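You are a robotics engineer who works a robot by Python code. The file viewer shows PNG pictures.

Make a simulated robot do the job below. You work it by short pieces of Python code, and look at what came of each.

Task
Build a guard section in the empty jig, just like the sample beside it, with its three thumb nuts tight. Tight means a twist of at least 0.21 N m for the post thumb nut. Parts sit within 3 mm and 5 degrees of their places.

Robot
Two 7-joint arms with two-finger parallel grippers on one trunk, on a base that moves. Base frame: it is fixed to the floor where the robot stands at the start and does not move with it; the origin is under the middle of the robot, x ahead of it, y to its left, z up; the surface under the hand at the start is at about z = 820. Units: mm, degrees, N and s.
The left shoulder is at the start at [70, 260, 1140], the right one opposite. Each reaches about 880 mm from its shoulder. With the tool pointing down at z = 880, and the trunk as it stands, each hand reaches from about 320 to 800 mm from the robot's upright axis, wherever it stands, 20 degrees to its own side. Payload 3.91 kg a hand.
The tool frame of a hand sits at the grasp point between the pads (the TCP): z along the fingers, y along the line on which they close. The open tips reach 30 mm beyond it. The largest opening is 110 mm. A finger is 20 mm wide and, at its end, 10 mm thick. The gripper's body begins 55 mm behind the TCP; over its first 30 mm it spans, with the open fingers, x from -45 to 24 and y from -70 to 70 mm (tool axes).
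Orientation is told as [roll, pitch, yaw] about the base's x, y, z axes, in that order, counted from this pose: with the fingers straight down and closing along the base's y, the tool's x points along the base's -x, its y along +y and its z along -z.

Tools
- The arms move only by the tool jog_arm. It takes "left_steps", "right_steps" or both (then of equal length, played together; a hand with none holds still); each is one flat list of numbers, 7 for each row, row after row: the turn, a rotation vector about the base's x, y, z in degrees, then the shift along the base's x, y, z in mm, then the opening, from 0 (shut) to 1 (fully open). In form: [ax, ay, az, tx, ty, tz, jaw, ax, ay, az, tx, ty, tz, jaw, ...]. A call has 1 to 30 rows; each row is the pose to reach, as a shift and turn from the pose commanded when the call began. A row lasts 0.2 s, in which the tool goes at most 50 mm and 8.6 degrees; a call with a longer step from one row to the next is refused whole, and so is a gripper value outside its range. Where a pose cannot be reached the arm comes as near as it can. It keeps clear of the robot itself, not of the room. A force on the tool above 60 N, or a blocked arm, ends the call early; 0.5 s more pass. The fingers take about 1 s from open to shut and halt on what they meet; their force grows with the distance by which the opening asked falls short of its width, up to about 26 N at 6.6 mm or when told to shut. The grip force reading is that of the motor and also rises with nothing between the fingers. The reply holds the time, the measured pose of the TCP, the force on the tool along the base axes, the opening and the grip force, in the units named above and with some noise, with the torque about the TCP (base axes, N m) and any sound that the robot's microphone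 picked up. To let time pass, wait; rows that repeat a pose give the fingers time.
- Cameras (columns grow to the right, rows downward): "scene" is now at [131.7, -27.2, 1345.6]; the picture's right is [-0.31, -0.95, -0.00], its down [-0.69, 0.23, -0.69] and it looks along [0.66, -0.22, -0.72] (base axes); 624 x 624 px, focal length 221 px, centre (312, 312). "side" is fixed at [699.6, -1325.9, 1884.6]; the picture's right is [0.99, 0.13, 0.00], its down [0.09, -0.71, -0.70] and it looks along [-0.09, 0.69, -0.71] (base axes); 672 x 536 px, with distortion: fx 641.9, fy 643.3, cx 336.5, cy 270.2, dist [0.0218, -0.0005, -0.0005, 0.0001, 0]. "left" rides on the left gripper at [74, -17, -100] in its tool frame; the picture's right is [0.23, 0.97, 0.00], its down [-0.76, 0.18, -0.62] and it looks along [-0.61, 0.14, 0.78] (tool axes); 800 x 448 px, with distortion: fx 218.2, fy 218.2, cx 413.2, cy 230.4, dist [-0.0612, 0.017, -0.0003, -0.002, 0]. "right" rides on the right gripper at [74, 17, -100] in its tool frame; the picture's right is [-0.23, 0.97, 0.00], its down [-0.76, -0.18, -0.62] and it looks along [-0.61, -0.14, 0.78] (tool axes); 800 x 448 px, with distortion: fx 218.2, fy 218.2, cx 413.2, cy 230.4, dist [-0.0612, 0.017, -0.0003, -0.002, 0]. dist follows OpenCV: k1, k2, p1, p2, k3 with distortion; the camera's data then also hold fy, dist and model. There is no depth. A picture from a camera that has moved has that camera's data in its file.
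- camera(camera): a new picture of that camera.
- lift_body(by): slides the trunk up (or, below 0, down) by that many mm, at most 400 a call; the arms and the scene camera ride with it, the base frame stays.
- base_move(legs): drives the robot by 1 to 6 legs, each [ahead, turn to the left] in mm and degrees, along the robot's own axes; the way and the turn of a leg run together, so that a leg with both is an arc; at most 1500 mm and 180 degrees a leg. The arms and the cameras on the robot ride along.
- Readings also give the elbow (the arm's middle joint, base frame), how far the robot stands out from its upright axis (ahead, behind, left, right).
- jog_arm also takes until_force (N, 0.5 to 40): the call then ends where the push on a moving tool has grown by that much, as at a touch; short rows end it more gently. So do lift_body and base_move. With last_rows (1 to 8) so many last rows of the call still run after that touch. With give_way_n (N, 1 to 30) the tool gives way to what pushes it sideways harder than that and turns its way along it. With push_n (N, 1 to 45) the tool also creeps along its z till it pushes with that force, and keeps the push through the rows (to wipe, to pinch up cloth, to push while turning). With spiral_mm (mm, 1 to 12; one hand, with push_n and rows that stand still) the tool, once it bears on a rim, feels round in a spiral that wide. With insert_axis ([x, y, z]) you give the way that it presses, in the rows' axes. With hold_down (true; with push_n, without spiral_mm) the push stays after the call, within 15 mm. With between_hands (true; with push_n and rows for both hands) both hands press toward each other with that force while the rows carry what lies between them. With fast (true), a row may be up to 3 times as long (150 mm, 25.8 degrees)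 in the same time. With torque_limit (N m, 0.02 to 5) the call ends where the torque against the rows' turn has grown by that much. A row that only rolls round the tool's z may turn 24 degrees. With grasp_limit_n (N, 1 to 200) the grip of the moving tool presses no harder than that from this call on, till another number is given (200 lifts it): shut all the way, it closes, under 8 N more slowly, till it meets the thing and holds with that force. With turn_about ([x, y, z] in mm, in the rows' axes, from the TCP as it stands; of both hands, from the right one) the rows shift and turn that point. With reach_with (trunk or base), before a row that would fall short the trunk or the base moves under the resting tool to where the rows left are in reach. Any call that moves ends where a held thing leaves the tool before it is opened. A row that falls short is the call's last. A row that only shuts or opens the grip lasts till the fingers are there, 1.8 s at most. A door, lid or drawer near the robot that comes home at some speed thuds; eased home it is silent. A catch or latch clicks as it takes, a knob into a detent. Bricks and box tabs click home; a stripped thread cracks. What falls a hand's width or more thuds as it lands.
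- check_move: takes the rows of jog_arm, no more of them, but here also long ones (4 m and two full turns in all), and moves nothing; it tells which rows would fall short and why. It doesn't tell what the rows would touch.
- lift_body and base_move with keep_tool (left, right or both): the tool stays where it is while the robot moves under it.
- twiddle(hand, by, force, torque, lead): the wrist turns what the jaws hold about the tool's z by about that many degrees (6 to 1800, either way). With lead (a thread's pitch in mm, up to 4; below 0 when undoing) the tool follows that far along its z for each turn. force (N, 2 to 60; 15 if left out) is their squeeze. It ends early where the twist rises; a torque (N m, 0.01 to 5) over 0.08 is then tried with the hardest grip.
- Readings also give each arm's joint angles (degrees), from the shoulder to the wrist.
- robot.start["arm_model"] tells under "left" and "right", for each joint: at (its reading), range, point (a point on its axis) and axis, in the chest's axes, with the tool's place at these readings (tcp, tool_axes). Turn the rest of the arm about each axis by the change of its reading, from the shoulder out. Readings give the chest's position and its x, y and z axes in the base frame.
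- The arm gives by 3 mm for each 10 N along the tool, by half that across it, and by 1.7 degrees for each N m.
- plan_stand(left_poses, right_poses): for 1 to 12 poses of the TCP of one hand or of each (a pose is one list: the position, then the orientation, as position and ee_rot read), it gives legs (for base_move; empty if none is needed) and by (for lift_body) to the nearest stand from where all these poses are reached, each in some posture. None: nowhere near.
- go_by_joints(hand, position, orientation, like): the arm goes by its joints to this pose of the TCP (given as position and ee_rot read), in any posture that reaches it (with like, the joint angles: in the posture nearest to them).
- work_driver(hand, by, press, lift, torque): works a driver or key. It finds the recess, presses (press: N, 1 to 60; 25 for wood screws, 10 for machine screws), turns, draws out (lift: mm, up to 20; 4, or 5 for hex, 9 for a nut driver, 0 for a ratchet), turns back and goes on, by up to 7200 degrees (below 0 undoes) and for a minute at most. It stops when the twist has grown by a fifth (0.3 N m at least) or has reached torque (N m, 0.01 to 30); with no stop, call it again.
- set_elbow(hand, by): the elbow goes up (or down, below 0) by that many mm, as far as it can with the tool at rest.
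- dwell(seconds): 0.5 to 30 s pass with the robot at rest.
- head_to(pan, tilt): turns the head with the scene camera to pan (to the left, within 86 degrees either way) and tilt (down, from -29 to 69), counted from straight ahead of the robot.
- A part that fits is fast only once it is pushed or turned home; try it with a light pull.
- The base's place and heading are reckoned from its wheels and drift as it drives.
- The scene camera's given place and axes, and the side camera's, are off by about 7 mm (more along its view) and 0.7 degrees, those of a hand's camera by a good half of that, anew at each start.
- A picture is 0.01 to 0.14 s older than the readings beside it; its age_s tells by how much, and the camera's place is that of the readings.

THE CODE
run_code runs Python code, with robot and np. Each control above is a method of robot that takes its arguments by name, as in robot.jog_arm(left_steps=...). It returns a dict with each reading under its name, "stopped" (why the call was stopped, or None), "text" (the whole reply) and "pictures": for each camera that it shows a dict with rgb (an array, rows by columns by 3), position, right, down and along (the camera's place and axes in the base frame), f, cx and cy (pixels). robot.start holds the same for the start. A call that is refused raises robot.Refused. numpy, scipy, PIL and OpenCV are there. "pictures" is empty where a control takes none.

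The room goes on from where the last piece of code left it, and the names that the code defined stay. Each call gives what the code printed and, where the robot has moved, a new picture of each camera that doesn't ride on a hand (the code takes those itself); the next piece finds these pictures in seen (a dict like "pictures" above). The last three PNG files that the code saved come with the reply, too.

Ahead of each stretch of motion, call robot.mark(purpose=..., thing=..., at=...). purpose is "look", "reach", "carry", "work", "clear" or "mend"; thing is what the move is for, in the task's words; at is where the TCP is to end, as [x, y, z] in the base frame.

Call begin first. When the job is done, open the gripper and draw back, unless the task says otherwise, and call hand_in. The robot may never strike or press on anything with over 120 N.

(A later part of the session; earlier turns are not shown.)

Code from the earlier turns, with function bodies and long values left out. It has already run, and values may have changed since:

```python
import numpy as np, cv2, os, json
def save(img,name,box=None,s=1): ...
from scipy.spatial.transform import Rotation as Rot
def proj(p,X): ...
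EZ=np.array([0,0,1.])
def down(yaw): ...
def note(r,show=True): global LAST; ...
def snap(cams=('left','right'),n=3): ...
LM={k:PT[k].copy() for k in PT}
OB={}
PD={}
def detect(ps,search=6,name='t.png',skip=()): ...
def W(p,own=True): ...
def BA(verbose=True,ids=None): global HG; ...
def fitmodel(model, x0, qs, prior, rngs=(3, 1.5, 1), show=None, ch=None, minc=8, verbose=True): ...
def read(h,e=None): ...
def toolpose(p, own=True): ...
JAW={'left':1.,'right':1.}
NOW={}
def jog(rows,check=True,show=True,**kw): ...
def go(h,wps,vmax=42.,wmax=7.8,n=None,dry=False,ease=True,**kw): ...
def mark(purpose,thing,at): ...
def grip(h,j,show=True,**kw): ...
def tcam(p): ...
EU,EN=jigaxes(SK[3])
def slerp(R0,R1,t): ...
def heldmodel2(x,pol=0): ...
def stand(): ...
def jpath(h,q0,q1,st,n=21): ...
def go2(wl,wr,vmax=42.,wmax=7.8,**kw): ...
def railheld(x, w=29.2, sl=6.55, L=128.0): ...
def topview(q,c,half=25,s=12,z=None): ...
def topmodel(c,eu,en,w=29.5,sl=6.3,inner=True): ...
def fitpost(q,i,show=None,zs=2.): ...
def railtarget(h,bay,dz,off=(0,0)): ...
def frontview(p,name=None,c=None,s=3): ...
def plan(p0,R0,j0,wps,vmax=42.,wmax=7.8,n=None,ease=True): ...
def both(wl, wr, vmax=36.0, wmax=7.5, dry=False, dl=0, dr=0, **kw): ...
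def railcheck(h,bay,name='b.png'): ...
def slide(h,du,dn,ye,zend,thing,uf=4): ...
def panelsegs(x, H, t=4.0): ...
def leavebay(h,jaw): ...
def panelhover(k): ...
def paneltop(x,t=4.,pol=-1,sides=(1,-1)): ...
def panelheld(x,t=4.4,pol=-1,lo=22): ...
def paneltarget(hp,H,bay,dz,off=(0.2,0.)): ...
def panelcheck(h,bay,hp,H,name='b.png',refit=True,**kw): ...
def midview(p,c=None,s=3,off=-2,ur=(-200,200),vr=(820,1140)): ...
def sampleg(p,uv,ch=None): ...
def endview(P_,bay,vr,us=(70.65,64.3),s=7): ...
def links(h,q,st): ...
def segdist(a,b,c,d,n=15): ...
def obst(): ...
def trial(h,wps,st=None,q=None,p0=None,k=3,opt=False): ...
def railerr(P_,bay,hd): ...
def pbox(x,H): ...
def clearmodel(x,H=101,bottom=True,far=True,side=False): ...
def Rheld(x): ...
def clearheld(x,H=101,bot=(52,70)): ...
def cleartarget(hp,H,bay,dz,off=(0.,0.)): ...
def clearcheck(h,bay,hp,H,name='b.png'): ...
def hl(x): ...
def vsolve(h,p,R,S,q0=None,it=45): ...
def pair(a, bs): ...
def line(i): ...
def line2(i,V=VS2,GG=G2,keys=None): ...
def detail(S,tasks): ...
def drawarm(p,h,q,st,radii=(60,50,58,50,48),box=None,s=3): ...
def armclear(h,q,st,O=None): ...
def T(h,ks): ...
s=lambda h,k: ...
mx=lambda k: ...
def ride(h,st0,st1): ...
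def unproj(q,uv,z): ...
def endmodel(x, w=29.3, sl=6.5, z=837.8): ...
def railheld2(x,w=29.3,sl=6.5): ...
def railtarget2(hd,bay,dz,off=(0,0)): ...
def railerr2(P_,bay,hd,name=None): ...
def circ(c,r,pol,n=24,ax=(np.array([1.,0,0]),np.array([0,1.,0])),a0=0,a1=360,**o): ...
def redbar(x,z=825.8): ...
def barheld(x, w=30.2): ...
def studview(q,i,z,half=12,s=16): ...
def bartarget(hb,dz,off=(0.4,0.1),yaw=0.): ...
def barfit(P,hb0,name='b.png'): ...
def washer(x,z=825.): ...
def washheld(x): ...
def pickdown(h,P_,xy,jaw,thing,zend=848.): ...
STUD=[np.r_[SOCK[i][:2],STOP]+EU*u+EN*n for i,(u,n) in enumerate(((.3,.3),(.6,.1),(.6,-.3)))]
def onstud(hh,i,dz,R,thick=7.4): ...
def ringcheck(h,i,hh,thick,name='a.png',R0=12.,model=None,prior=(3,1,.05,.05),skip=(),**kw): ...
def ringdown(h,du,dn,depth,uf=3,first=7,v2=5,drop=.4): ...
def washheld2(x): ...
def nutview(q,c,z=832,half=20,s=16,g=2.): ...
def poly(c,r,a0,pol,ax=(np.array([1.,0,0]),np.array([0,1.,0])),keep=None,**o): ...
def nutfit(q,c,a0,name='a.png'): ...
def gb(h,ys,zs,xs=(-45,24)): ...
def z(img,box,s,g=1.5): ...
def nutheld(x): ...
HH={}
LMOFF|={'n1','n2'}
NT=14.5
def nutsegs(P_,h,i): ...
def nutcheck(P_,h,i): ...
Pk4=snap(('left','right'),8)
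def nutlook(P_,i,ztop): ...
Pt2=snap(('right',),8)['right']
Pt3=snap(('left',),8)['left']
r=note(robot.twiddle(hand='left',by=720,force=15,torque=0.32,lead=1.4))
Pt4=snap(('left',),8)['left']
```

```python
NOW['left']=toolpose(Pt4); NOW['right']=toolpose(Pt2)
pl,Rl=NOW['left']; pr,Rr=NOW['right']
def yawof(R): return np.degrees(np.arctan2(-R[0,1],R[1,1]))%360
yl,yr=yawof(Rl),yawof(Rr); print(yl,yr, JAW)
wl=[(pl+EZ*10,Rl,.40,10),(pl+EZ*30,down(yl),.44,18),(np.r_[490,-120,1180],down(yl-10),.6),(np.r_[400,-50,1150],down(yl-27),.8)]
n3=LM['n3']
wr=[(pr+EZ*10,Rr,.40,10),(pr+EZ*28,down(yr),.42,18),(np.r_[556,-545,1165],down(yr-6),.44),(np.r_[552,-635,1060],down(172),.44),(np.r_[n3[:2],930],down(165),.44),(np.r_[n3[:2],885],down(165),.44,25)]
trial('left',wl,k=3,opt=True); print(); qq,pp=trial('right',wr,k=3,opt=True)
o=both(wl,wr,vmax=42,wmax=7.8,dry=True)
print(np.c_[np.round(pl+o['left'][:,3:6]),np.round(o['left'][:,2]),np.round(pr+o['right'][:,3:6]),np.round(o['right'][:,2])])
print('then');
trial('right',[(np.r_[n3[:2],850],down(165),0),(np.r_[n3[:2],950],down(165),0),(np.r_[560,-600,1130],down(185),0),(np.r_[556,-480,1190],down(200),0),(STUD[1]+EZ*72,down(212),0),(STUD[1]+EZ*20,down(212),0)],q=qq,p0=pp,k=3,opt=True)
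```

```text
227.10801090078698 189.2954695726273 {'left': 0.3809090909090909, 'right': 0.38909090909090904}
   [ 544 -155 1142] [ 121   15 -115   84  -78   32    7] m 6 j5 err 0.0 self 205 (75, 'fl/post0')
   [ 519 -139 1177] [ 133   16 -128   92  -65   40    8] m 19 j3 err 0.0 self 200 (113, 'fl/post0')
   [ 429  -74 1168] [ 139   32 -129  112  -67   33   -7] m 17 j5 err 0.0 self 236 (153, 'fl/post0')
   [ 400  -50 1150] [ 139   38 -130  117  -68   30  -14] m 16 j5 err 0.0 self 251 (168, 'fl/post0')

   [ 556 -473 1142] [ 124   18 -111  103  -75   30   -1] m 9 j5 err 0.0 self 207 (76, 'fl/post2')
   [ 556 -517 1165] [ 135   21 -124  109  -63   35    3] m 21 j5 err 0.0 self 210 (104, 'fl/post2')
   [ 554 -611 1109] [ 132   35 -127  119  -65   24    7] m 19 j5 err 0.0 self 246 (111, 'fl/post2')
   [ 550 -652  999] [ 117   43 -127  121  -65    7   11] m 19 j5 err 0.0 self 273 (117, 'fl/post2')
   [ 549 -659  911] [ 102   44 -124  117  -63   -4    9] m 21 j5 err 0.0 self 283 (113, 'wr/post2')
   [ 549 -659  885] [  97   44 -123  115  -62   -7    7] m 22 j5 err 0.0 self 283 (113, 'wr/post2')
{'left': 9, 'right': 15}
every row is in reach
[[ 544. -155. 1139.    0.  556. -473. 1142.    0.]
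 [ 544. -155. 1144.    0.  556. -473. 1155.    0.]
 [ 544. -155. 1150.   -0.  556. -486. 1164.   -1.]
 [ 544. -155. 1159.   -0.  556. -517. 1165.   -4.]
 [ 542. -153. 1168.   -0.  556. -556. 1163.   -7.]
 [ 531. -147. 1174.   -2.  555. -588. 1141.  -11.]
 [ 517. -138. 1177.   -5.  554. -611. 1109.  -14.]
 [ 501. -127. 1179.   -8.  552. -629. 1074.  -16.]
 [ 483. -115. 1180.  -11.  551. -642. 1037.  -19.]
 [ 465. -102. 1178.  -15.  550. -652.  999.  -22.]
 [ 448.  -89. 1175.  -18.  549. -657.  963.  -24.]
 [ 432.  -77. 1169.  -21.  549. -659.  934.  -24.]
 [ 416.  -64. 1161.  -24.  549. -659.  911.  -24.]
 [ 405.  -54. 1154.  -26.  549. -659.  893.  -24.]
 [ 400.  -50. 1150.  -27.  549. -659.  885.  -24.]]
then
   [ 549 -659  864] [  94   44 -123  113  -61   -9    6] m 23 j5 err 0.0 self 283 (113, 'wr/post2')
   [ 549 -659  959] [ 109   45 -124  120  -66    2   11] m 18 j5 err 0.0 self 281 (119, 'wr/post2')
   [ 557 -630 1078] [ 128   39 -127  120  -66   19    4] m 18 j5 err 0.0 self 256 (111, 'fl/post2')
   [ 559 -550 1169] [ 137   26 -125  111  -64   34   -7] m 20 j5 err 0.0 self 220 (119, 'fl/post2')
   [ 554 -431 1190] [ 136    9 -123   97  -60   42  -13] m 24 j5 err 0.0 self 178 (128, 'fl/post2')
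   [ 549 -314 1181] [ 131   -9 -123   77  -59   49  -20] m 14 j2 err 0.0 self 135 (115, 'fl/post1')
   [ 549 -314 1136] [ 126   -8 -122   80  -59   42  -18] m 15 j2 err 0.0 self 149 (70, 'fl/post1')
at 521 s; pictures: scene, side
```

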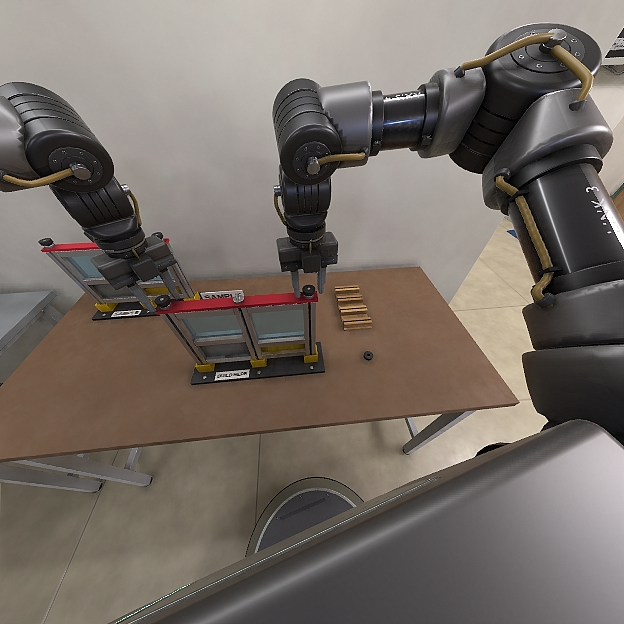

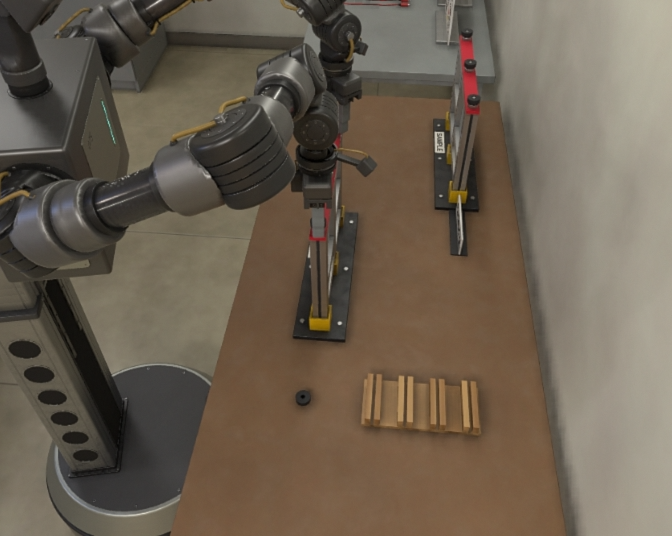

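```python
wl=[(pl+EZ*10,Rl,.40,10),(pl+EZ*34,down(yl),.44,18),(np.r_[490,-120,1182],down(yl),.7),(np.r_[400,-50,1160],down(yl),1.)]
wr=[(pr+EZ*10,Rr,.40,10),(pr+EZ*34,down(yr),.42,16),(np.r_[556,-545,1172],down(yr+1),.44),(np.r_[552,-637,1060],down(193),.44),(np.r_[n3[:2],930],down(195),.44),(np.r_[n3[:2],885],down(195),.44,25)]
o=both(wl,wr,vmax=42,wmax=7.8,dry=True)
print(np.c_[np.round(pl+o['left'][:,3:6]),np.round(pr+o['right'][:,3:6])][:7])
mark('reach','middle thumb nut',np.r_[n3[:2],851])
r=jog(o)
Ph3=snap(('right',),8)['right']; detect([Ph3],search=5,name=None); BA(0)
print(list(OB[Ph3['id']]),PD.get(Ph3['id']),toolpose(Ph3)[0],LM['n3'])
def nutfit2(q,c,a0,name='a.png'):
    v=q['position']-np.r_[c[:2],832]; v[2]=0; v/=np.linalg.norm(v)
    d=lambda k:np.dot([np.cos(np.radians(a0+30*k)),np.sin(np.radians(a0+30*k)),0],v)
    def m(x):
        t=np.r_[x[:2],832.45]
        return poly(t,x[2],x[3],1,keep=lambda k,u:d(k)<.2,ch=(1.,0,0))+poly(t-EZ*9.8,x[2],x[3],1,keep=lambda k,u:d(k)>.5,ch=(1.,0,0))+circ(t,x[4],1,20)
    return fitmodel(m,np.r_[c[:2],14.4,a0,4.3],[q],(2,2,1,10,.5),rngs=(1.5,1,1),minc=4,show=name)
x3=nutfit2(W(Ph3),LM['n3'],15.)
save(Ph3['rgb'],'b.png')
```

```text
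{'left': 9, 'right': 15}
every row is in reach
[[ 544. -155. 1139.  556. -473. 1143.]
 [ 544. -155. 1144.  556. -473. 1156.]
 [ 544. -155. 1151.  556. -477. 1170.]
 [ 544. -155. 1160.  556. -506. 1171.]
 [ 544. -154. 1169.  556. -544. 1172.]
 [ 534. -149. 1176.  555. -581. 1154.]
 [ 520. -140. 1179.  554. -607. 1122.]]
t=524.3 stop=None
 L p=[403.6, -46.2, 1160.7] e=[-0.1, 0.3, -133.3] F=[0.2, 0.6, 0.7] T=[0.0, -0.02, 0.01] w=108.4 g=0.1 q=[138, 39, -125, 116, -72, 30, 12]
 R p=[550.4, -654.8, 885.6] e=[0.1, 0.2, -165.1] F=[-0.1, -0.3, 0.0] T=[0.04, 0.04, -0.01] w=47.9 g=0.0 q=[98, 44, -125, 115, -61, -7, -22]
 base [35.0, -465.8, 15.3] chest [37.1, -461.9, 1245.2]
 left joints allow a turn about the tool's z of: [180.0, -160.0]
 right joints allow a turn about the tool's z of: [190.0, -150.0]
 stops so far: 1, the hardest at 64 N
  left aim [ 400.  -50. 1160.] read [ 401.01  -50.87 1160.7 ] rot err [ 0.29 -0.13 -0.45]
  right aim [ 548.87 -659.48  885.  ] read [ 547.34 -659.58  885.6 ] rot err [-0.05 -0.22 -0.14]
['j3f', 'j3n', 'n3'] [-0.02 -0.    0.11 -0.22 -0.6   0.98] [ 547.68 -659.01  885.  ] [ 548.87 -659.48  832.64]
fit [ 548.85 -659.46   14.4    14.74    4.2 ] sd [0.05 0.05 0.04 1.22 0.06]
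at 524 s; pictures: scene, side, a.png, b.png
```

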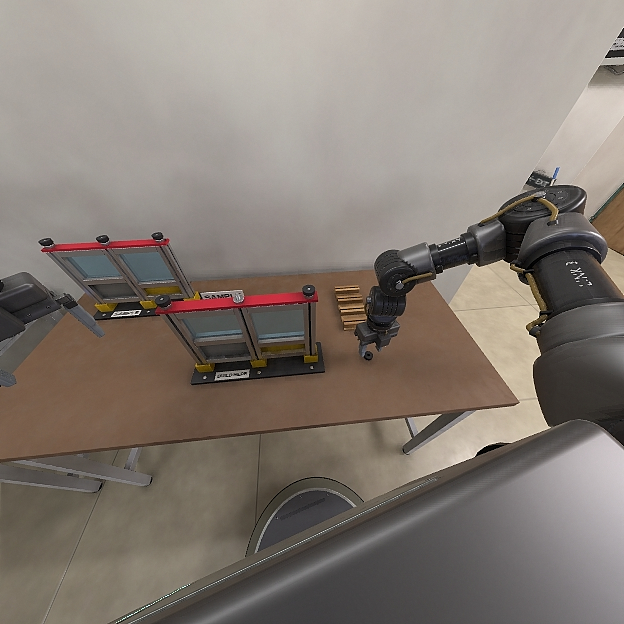

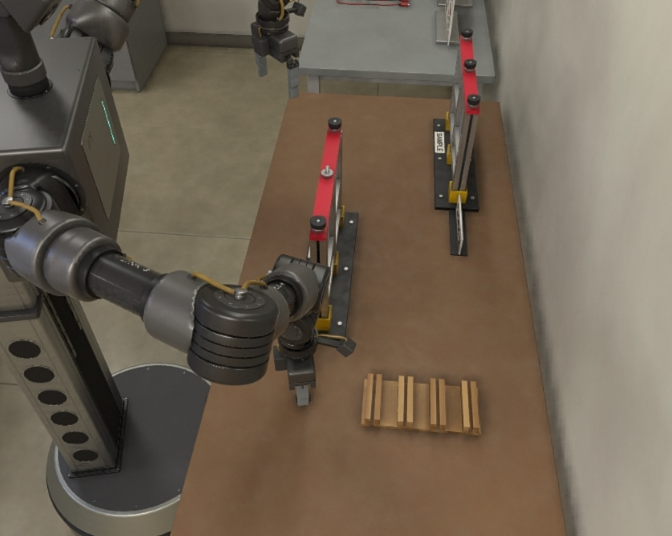

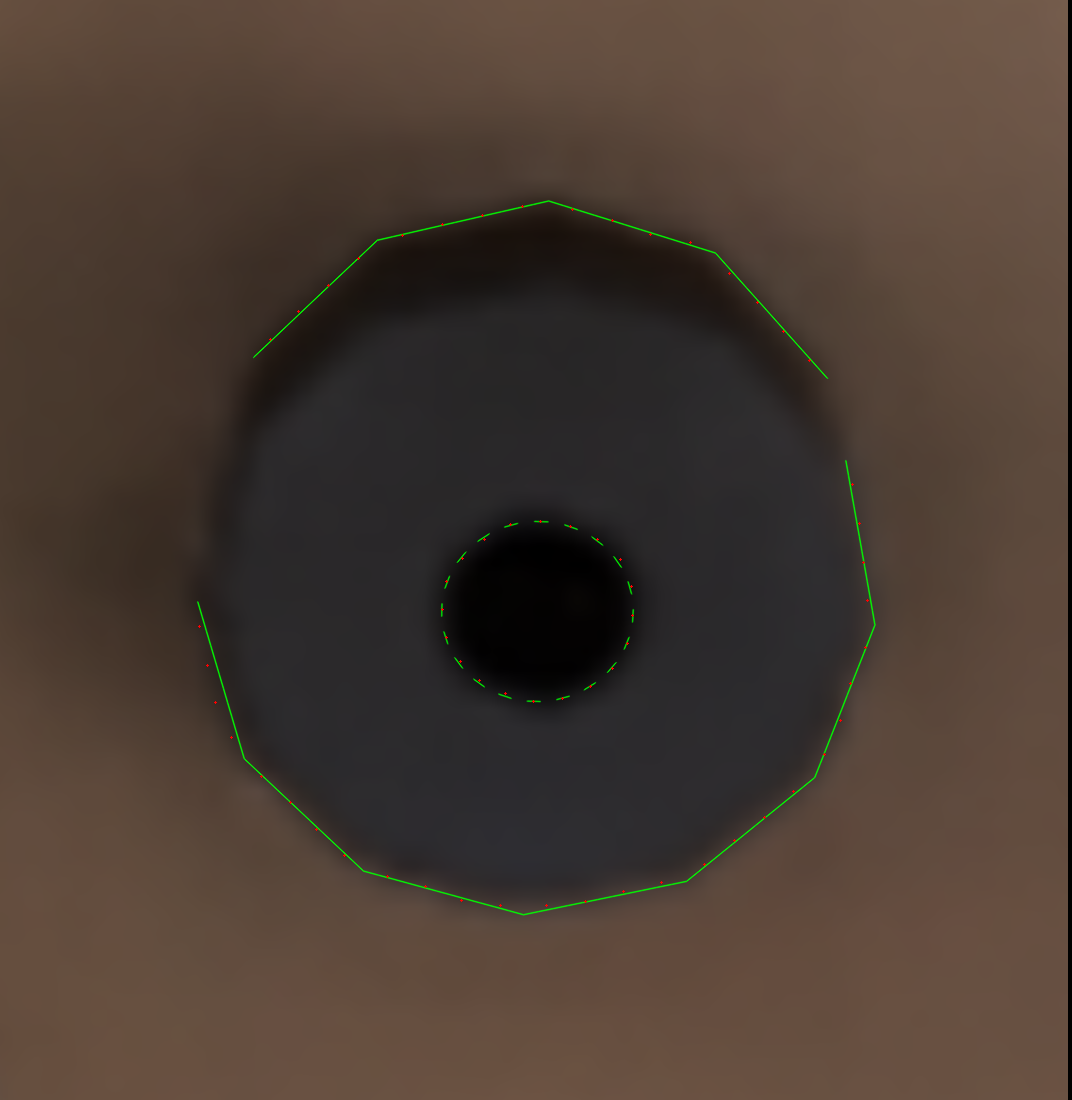

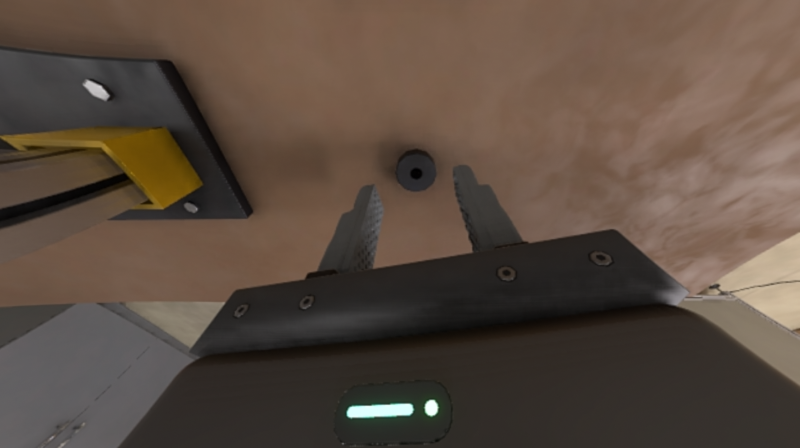

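```python
p,R=toolpose(Ph3); NOW['right']=(p+[.4,-.15,0],R)
pg=np.r_[x3[:2],850.9]; Rv=down(194.8)
rows=plan(*NOW['right'],JAW['right'],[(pg+EZ*5,Rv,.40,5),(pg,Rv,.40,2.)],5.,7.8)
r=jog({'right':rows},until_force=3)
Pd3=snap(('right',),6)['right']; detect([Pd3],search=5,name=None); BA(0)
p,R=toolpose(Pd3); c=R.T@(LM['n3']-p); print(list(OB[Pd3['id']]),PD.get(Pd3['id']),p,'nut in tool',c,'tilt',np.degrees(R[:2,2]))
HH['right']=fitmodel(nutheld,np.r_[c,4.3,14.4,0,9.8],[tcam(Pd3)],(2,2,.3,.5,.5,5,.5),rngs=(1.5,1,1),show='a.png')
```

```text
t=526.9 stop=None
 L p=[403.4, -46.2, 1160.5] e=[-0.1, 0.3, -133.3] F=[0.5, -0.4, 0.2] T=[0.02, -0.02, 0.01] w=108.4 g=0.1 q=[138, 39, -125, 116, -73, 31, 12]
 R p=[553.1, -655.1, 850.5] e=[0.1, -0.3, -165.1] F=[0.3, 0.7, -0.2] T=[0.02, 0.01, -0.01] w=44.7 g=0.0 q=[92, 44, -122, 111, -61, -9, -25]
 base [35.0, -465.8, 15.3] chest [38.3, -460.7, 1242.1]
 right joints allow a turn about the tool's z of: [200.0, -150.0]
 stops so far: 1, the hardest at 64 N
  right aim [ 548.85 -659.46  850.9 ] read [ 550.02 -659.85  850.5 ] rot err [-0.17  0.26  0.05]
['j3n', 'n3'] [-0.01 -0.04  0.02 -0.28  0.13 -0.23] [ 549.44 -659.06  850.95] nut in tool [-0.54  0.26 18.33] tilt [-0.36 -0.12]
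fit [-0.41  0.18 18.33  4.32 14.3   0.25  9.88] sd [0.18 0.08 0.3  0.05 0.09 1.41 0.33]
at 527 s; pictures: scene, side, a.png
```

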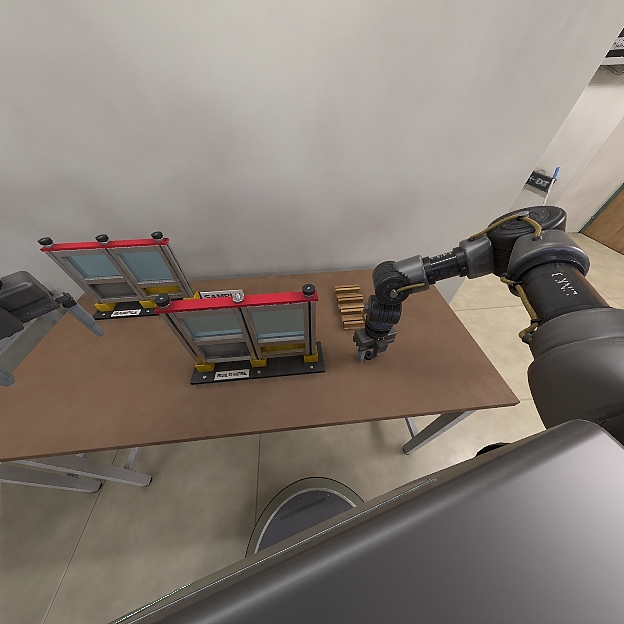

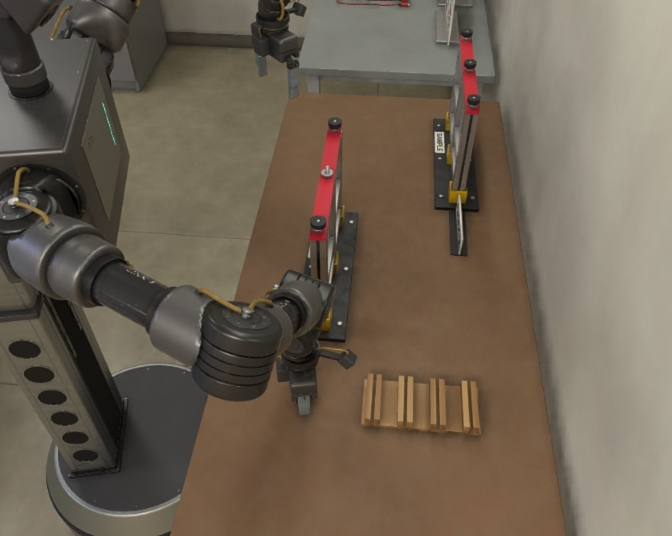

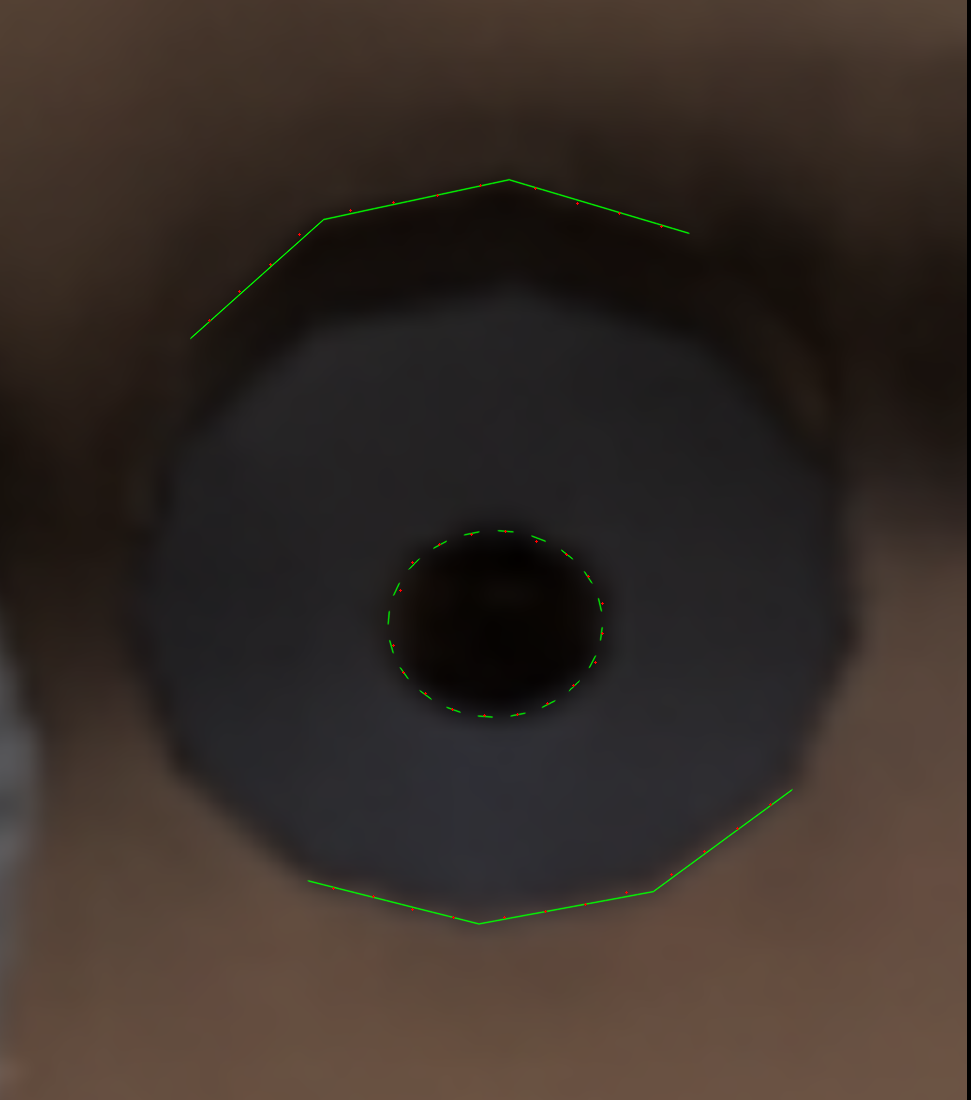

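```python
NOW['right']=toolpose(Pd3)
r=grip('right',0.)
LMOFF|={'n3'}
Pc3=snap(('right',),6)['right']; detect([Pc3],search=5,name=None); BA(0)
x=HH['right'].copy(); x[1]=0
HH['right']=fitmodel(nutheld,x,[tcam(Pc3)],(2,2,.3,.5,.5,5,.5),rngs=(1.5,1,1))
assert 26<r['right_width']<30
NOW['right']=pr,Rr=toolpose(Pc3)
er=onstud(HH['right'],1,4.5,down(212),NT); print(er)
wr=[(pr+[0,0,25],Rr,0,22),(pr+[1,4,130],down(197),0),(np.r_[554,-605,1130],down(201),0),(np.r_[554,-490,1188],down(206),0),(er+[1,-22,30],down(211),0),(er+[0,0,12],down(212),0,14),(er,down(212),0,6)]
rows=go('right',wr,dry=True); print(np.round(pr+rows[:,3:6]))
mark('carry','middle thumb nut',er-EZ*14)
r=jog({'right':rows})
Pk5=snap(('right',),8)['right']; detect([Pk5],search=5,name=None); BA(0)
HH['right']=fitmodel(nutheld,HH['right'],[tcam(Pk5)],(.3,.3,.1,.3,.3,5,.3),rngs=(1.,1))
save(nutcheck(Pk5,'right',1),'a.png')
```

```text
t=527.6 stop=None
 L p=[403.4, -46.2, 1160.5] e=[-0.1, 0.3, -133.3] F=[0.1, -0.9, -0.4] T=[0.01, 0.02, -0.01] w=108.4 g=0.1 q=[138, 39, -125, 116, -73, 31, 12]
 R p=[553.5, -655.0, 850.2] e=[0.0, -0.4, -165.1] F=[-0.7, 0.3, 0.0] T=[0.03, 0.0, -0.03] w=27.8 g=25.9 q=[92, 44, -122, 111, -61, -9, -25]
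 base [35.0, -465.8, 15.3] chest [38.3, -460.6, 1242.2]
 left_mean force: [0.16, 0.04, 0.43]
 right_mean force: [-0.51, -0.2, -0.01]
 right joints allow a turn about the tool's z of: [200.0, -150.0]
 stops so far: 1, the hardest at 64 N
  right aim [ 549.44 -659.06  850.95] read [ 550.41 -659.74  850.2 ] rot err [ 0.02  0.03 -0.01]
fit [-0.85 -0.02 18.32  4.32 14.34  0.78  9.97] sd [0.19 0.08 0.3  0.07 0.09 1.36 0.36]
[ 549.82 -313.87 1153.32]
21 rows every row is in reach
[[ 550. -659.  861.]
 [ 550. -659.  884.]
 [ 550. -658.  917.]
 [ 551. -657.  958.]
 [ 551. -653.  999.]
 [ 552. -645. 1040.]
 [ 553. -632. 1080.]
 [ 554. -614. 1117.]
 [ 554. -586. 1148.]
 [ 554. -551. 1171.]
 [ 554. -512. 1185.]
 [ 554. -471. 1188.]
 [ 553. -429. 1187.]
 [ 552. -391. 1186.]
 [ 552. -360. 1185.]
 [ 551. -339. 1184.]
 [ 550. -326. 1180.]
 [ 550. -316. 1170.]
 [ 550. -314. 1163.]
 [ 550. -314. 1157.]
 [ 550. -314. 1153.]]
t=532.4 stop=None
 L p=[403.4, -46.1, 1160.5] e=[-0.1, 0.3, -133.3] F=[-1.0, 0.9, -1.0] T=[-0.01, 0.0, -0.02] w=108.4 g=0.0 q=[138, 39, -125, 116, -73, 31, 12]
 R p=[552.9, -310.7, 1154.6] e=[-0.1, 0.1, -147.7] F=[-0.3, 0.5, 0.2] T=[-0.01, 0.0, -0.03] w=27.8 g=25.7 q=[126, -7, -117, 77, -67, 41, -23]
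 base [35.0, -465.8, 15.3] chest [38.2, -461.4, 1244.1]
 right joints allow a turn about the tool's z of: [200.0, -170.0]
 stops so far: 1, the hardest at 64 N
  right aim [ 549.82 -313.87 1153.32] read [ 550.1  -315.43 1154.6 ] rot err [ 0.14 -0.03  0.25]
fit [-0.86 -0.05 18.32  4.3  14.34 -0.21 10.06] sd [0.1  0.09 0.1  0.08 0.1  1.53 0.29]
right ['j1f', 'j2f', 'j3f'] [ 0.06 -0.04 -0.01 -0.2  -0.53  0.08] [ 549.99 -314.53 1153.77] foot vs stud 0.55 0.15 4.95 tilt [0.04 0.19]
at 532 s; pictures: scene, side, a.png
```

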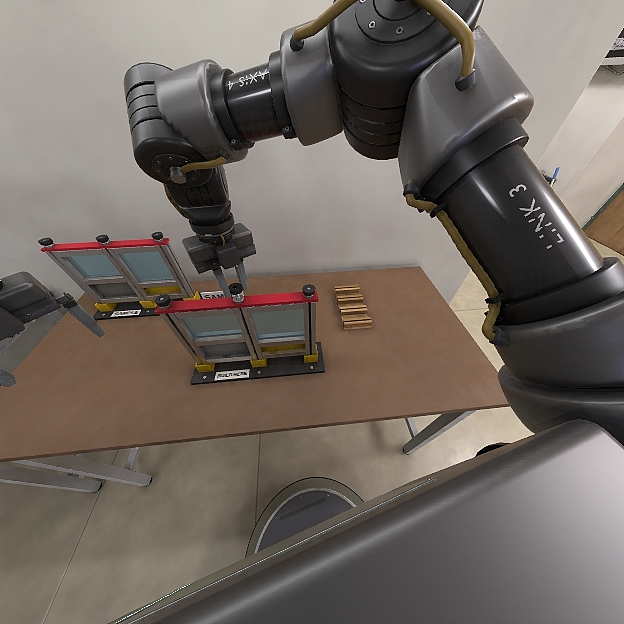

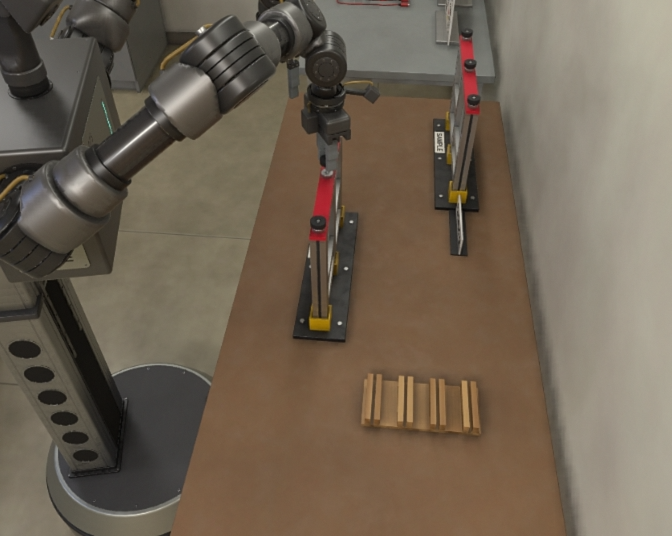

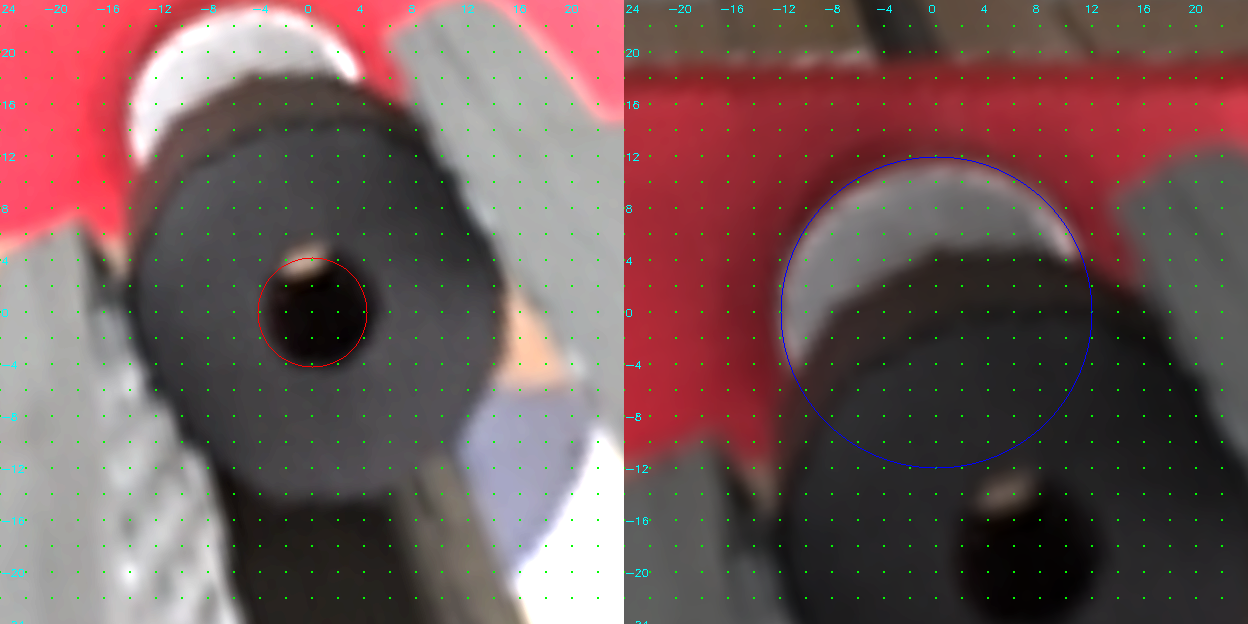

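```python
NOW['right']=toolpose(Pk5)
dr=-EU*.2-EN*.4
zs=[1,2.4,3.8,5,6.2,7.6,9.2,10.8,12.3,13.5,14.5,15.5,16.5,17.5]
r=jog({'right':np.array([np.r_[0,0,0,dr-EZ*z_,0] for z_ in zs])},until_force=3)
Pk6=snap(('right',),8)['right']; detect([Pk6],search=5,name=None); BA(0)
save(nutcheck(Pk6,'right',1),'a.png')
```

```text
t=534.3 stop=stopped in row 7 (right hand): the force on the tool changed by as much as was asked; the commanded pose now lies on the row's line, as far along as the tool got
 L p=[403.4, -45.8, 1160.3] e=[-0.1, 0.2, -133.3] F=[0.1, 0.5, -0.1] T=[-0.02, 0.0, 0.02] w=108.4 g=0.0 q=[138, 39, -125, 116, -73, 31, 12]
 R p=[551.7, -309.6, 1148.1] e=[-0.1, 0.0, -147.9] F=[-0.2, 0.4, -0.6] T=[0.02, 0.01, -0.01] w=27.1 g=26.1 q=[125, -7, -116, 78, -67, 40, -23]
 base [35.0, -465.8, 15.3] chest [38.2, -461.1, 1244.0]
 right joints allow a turn about the tool's z of: [200.0, -170.0]
 stops so far: 1, the hardest at 64 N
 stopped in row 7 (right hand): the force on the tool changed by as much as was asked; the commanded pose now lies on the row's line, as far along as the tool got
  right aim [ 549.58 -314.34 1136.27] read [ 548.91 -314.31 1148.1 ] rot err [-0.1   0.1  -0.21]
right ['j1f', 'j2f', 'j3f'] [ 0.05  0.04 -0.02  0.11 -0.49  0.13] [ 548.97 -314.1  1147.5 ] foot vs stud 0.14 -0.85 -1.32 tilt [0.05 0.08]
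at 534 s; pictures: scene, side, a.png
```

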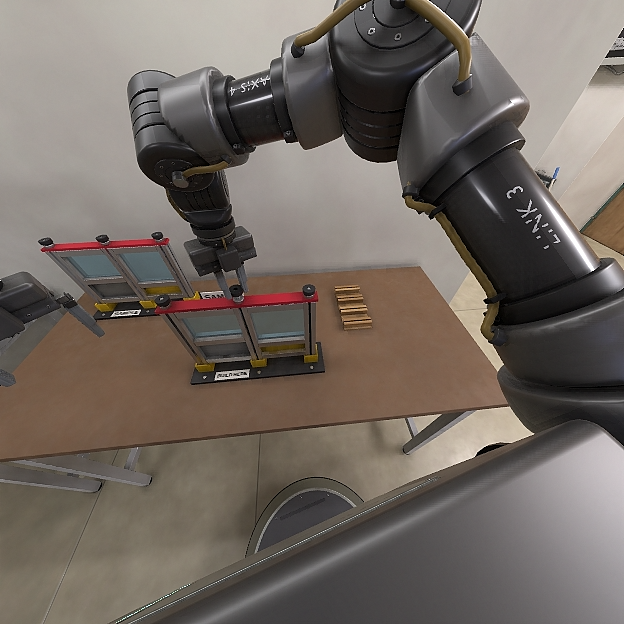

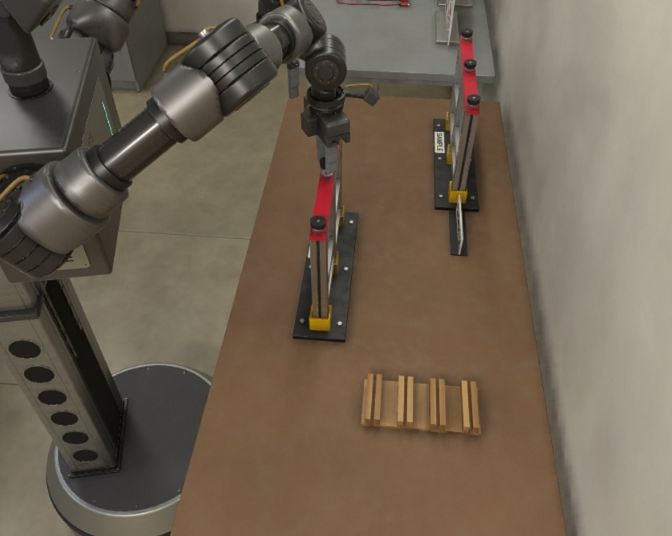

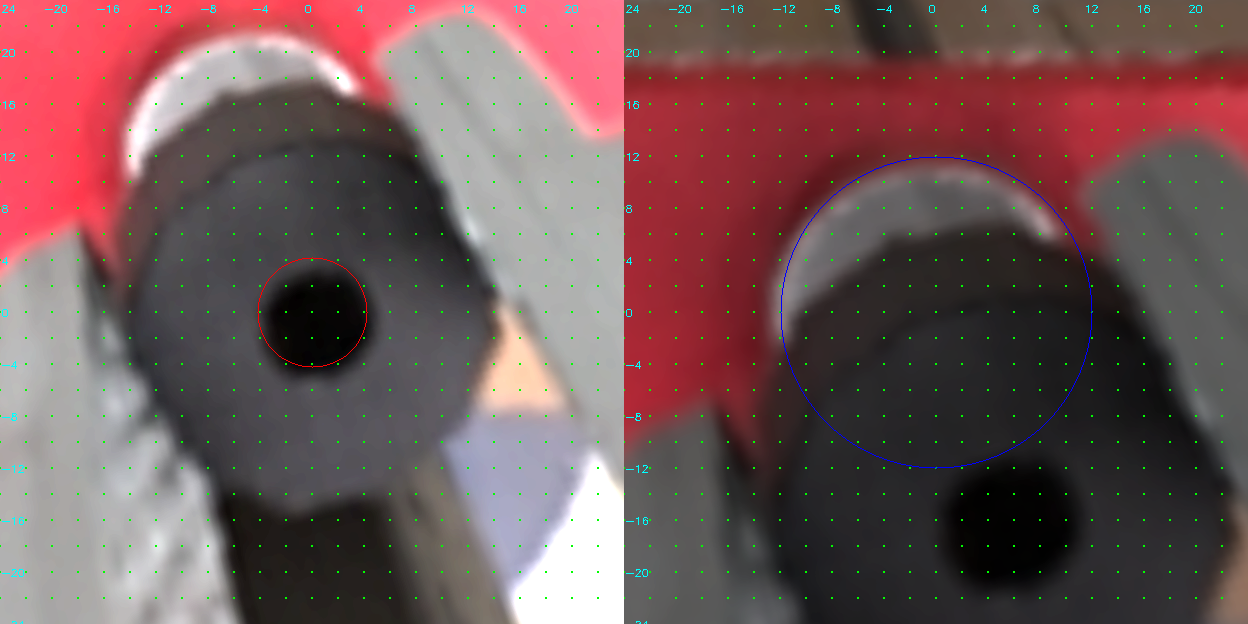

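```python
def nut6(x):
    c=np.array(x[:3]); M=Rot.from_rotvec([x[3],x[4],0],degrees=True).as_matrix(); ax=(M[:,0],M[:,1])
    o=dict(ch=(1.,0,0),minc=4)
    return circ(c,4.3,1,20,ax=ax,minc=5)+poly(c,14.35,x[5],1,ax=ax,keep=lambda k,u:(k in (5,6,7)),**o)+poly(c+M[:,2]*9.95,14.35,x[5],1,ax=ax,keep=lambda k,u:(k in (0,1,11)),**o)+poly(c,14.35,x[5],1,ax=ax,keep=lambda k,u:(k in (0,1,11)),ch=(1.,0,-1.),minc=3)
for P_,nm in ((Pk5,'a.png'),(Pk6,'b.png')):
    x6=fitmodel(nut6,np.r_[HH['right'][:3],0,0,0],[tcam(P_)],(2,.3,.6,1,8,8),rngs=(1.5,1,1),show=nm)
u=proj(W(Pk6),STUD[1]+EZ*10); box=(int(u[0]-45),int(u[1]-50),int(u[0]+45),int(u[1]+40))
save(np.hstack([z(Pk5['rgb'],box,8,2.),z(Pk6['rgb'],box,8,2.)]),'c.png')
```

```text
fit [-0.64 -0.   18.14  0.61 -1.25 -0.17] sd [0.2  0.08 0.38 1.17 0.95 1.5 ]
fit [-1.21  0.1  18.58  0.61  6.72 -7.88] sd [0.19 0.08 0.38 1.1  0.81 1.63]
at 534 s; pictures: a.png, b.png, c.png
```

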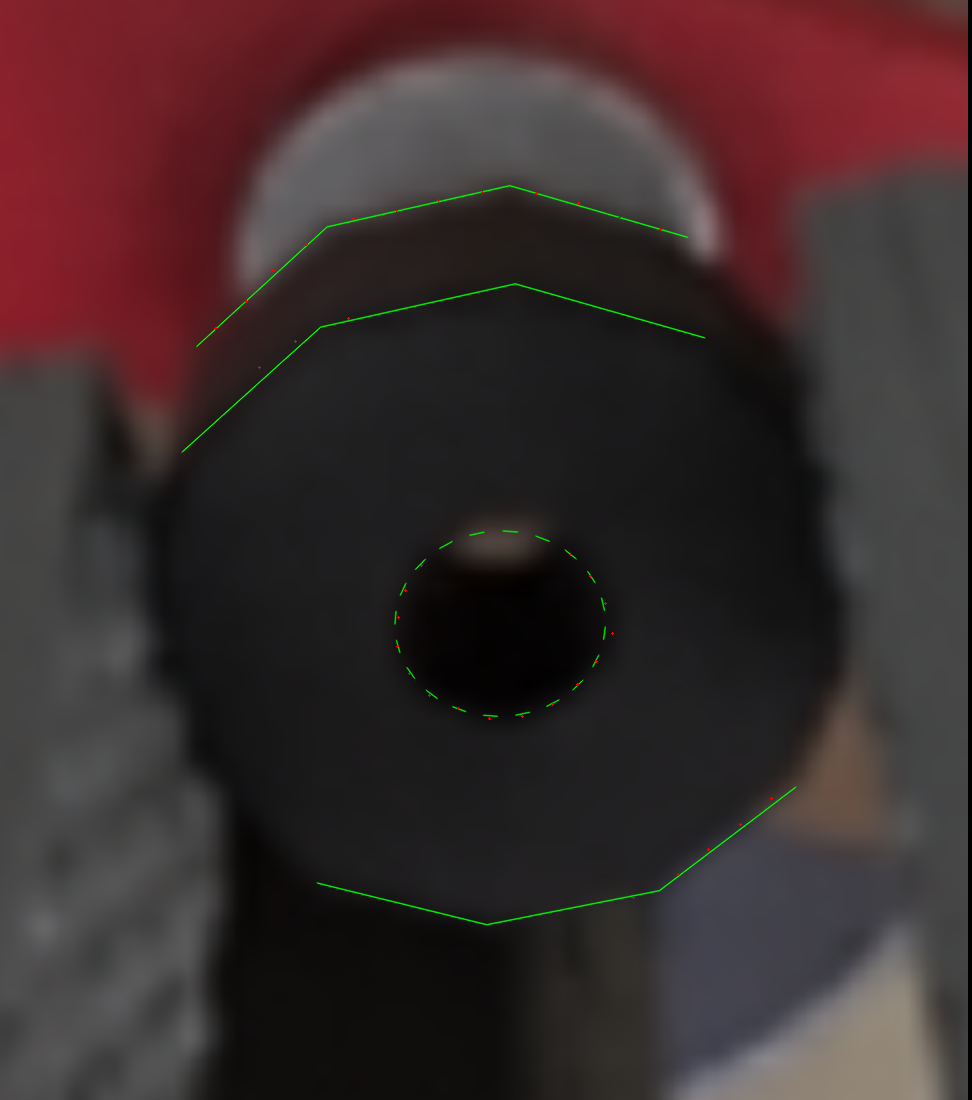

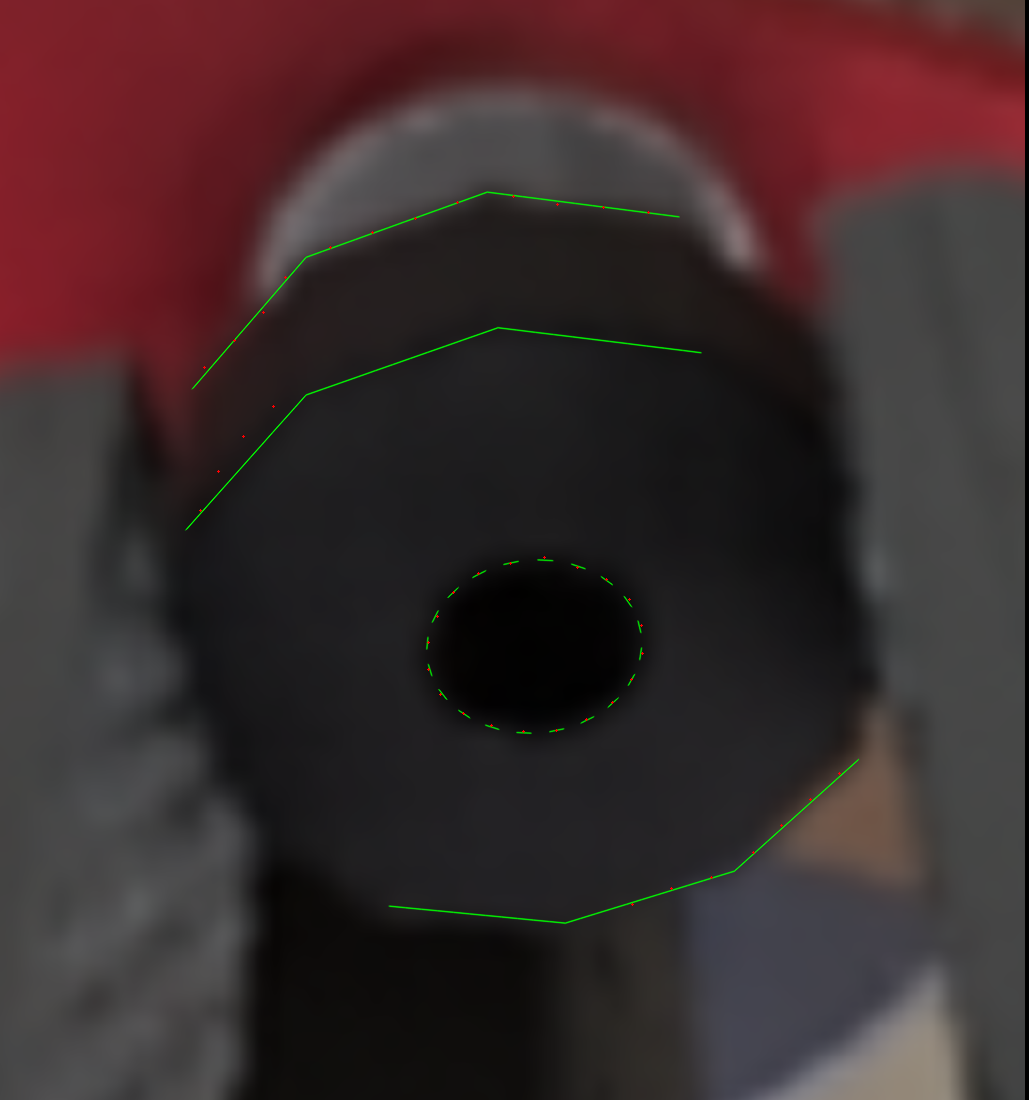

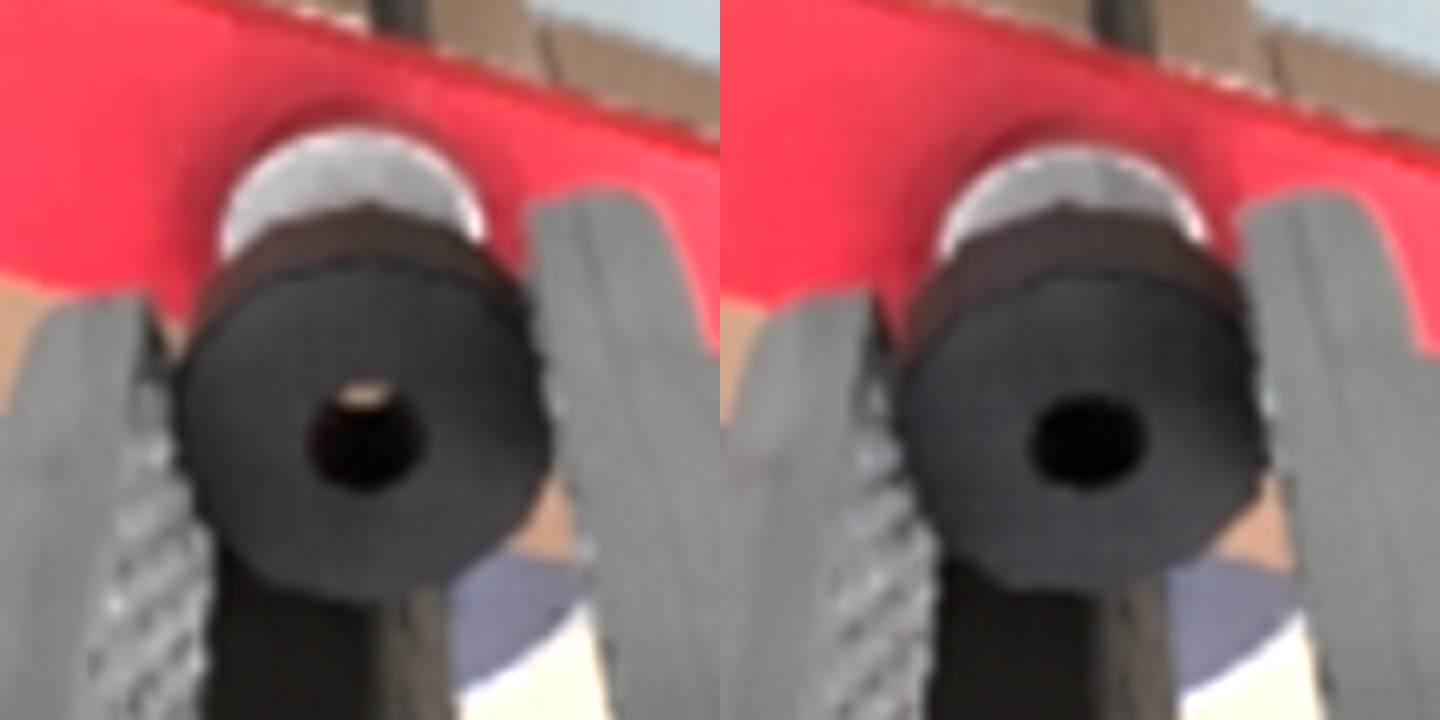

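```python
NOW['right']=p,R=toolpose(Pk6)
sx=R[:,0]*1.4; sx[2]=0
zs=[.3,.9,1.6,2.4,3.3,4.3,5.4,6.5,7.6,8.6,9.6,10.6,11.6]; fs=[.35,.65,.85,1,1,1,1,1,1,1,1,1,1]
mark('mend','middle thumb nut',p+sx-EZ*9)
r=jog({'right':np.array([np.r_[0,0,0,sx*f-EZ*z_,0] for z_,f in zip(zs,fs)])},until_force=4)
Pk7=snap(('right',),8)['right']; detect([Pk7],search=5,name=None); BA(0)
x7=fitmodel(nut6,np.r_[-.9,0,18.4,0,3,-7],[tcam(Pk7)],(2,.3,.6,1,8,8),rngs=(1.5,1,1),show='b.png')
save(nutcheck(Pk7,'right',1),'a.png')
```

```text
t=537.4 stop=stopped in row 13 (right hand): the force on the tool changed by as much as was asked; the commanded pose now lies on the row's line, as far along as the tool got
 L p=[403.3, -46.1, 1160.4] e=[-0.1, 0.3, -133.3] F=[-0.4, 1.0, -0.9] T=[-0.02, 0.01, 0.01] w=108.4 g=0.1 q=[138, 39, -125, 116, -73, 31, 12]
 R p=[553.0, -310.2, 1139.9] e=[0.0, 0.1, -147.7] F=[-0.5, 0.2, 0.6] T=[-0.03, 0.0, 0.0] w=27.1 g=25.6 q=[124, -7, -117, 78, -67, 39, -23]
 base [35.0, -465.8, 15.3] chest [38.1, -461.4, 1244.0]
 right joints allow a turn about the tool's z of: [200.0, -170.0]
 stops so far: 1, the hardest at 64 N
 stopped in row 13 (right hand): the force on the tool changed by as much as was asked; the commanded pose now lies on the row's line, as far along as the tool got
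  right aim [ 550.16 -313.36 1135.9 ] read [ 550.23 -314.92 1139.9 ] rot err [-0.03 -0.04  0.05]
fit [ -0.99   0.2   18.39   0.66   5.69 -10.18] sd [0.21 0.11 0.4  1.39 1.26 2.12]
right ['j1f', 'j2f', 'j3f'] [-0.02 -0.04 -0.03 -0.28  0.05  0.26] [ 549.65 -314.41 1140.1 ] foot vs stud 0.47 -0.22 -8.72 tilt [-0.01  0.09]
at 537 s; pictures: scene, side, b.png, a.png
```

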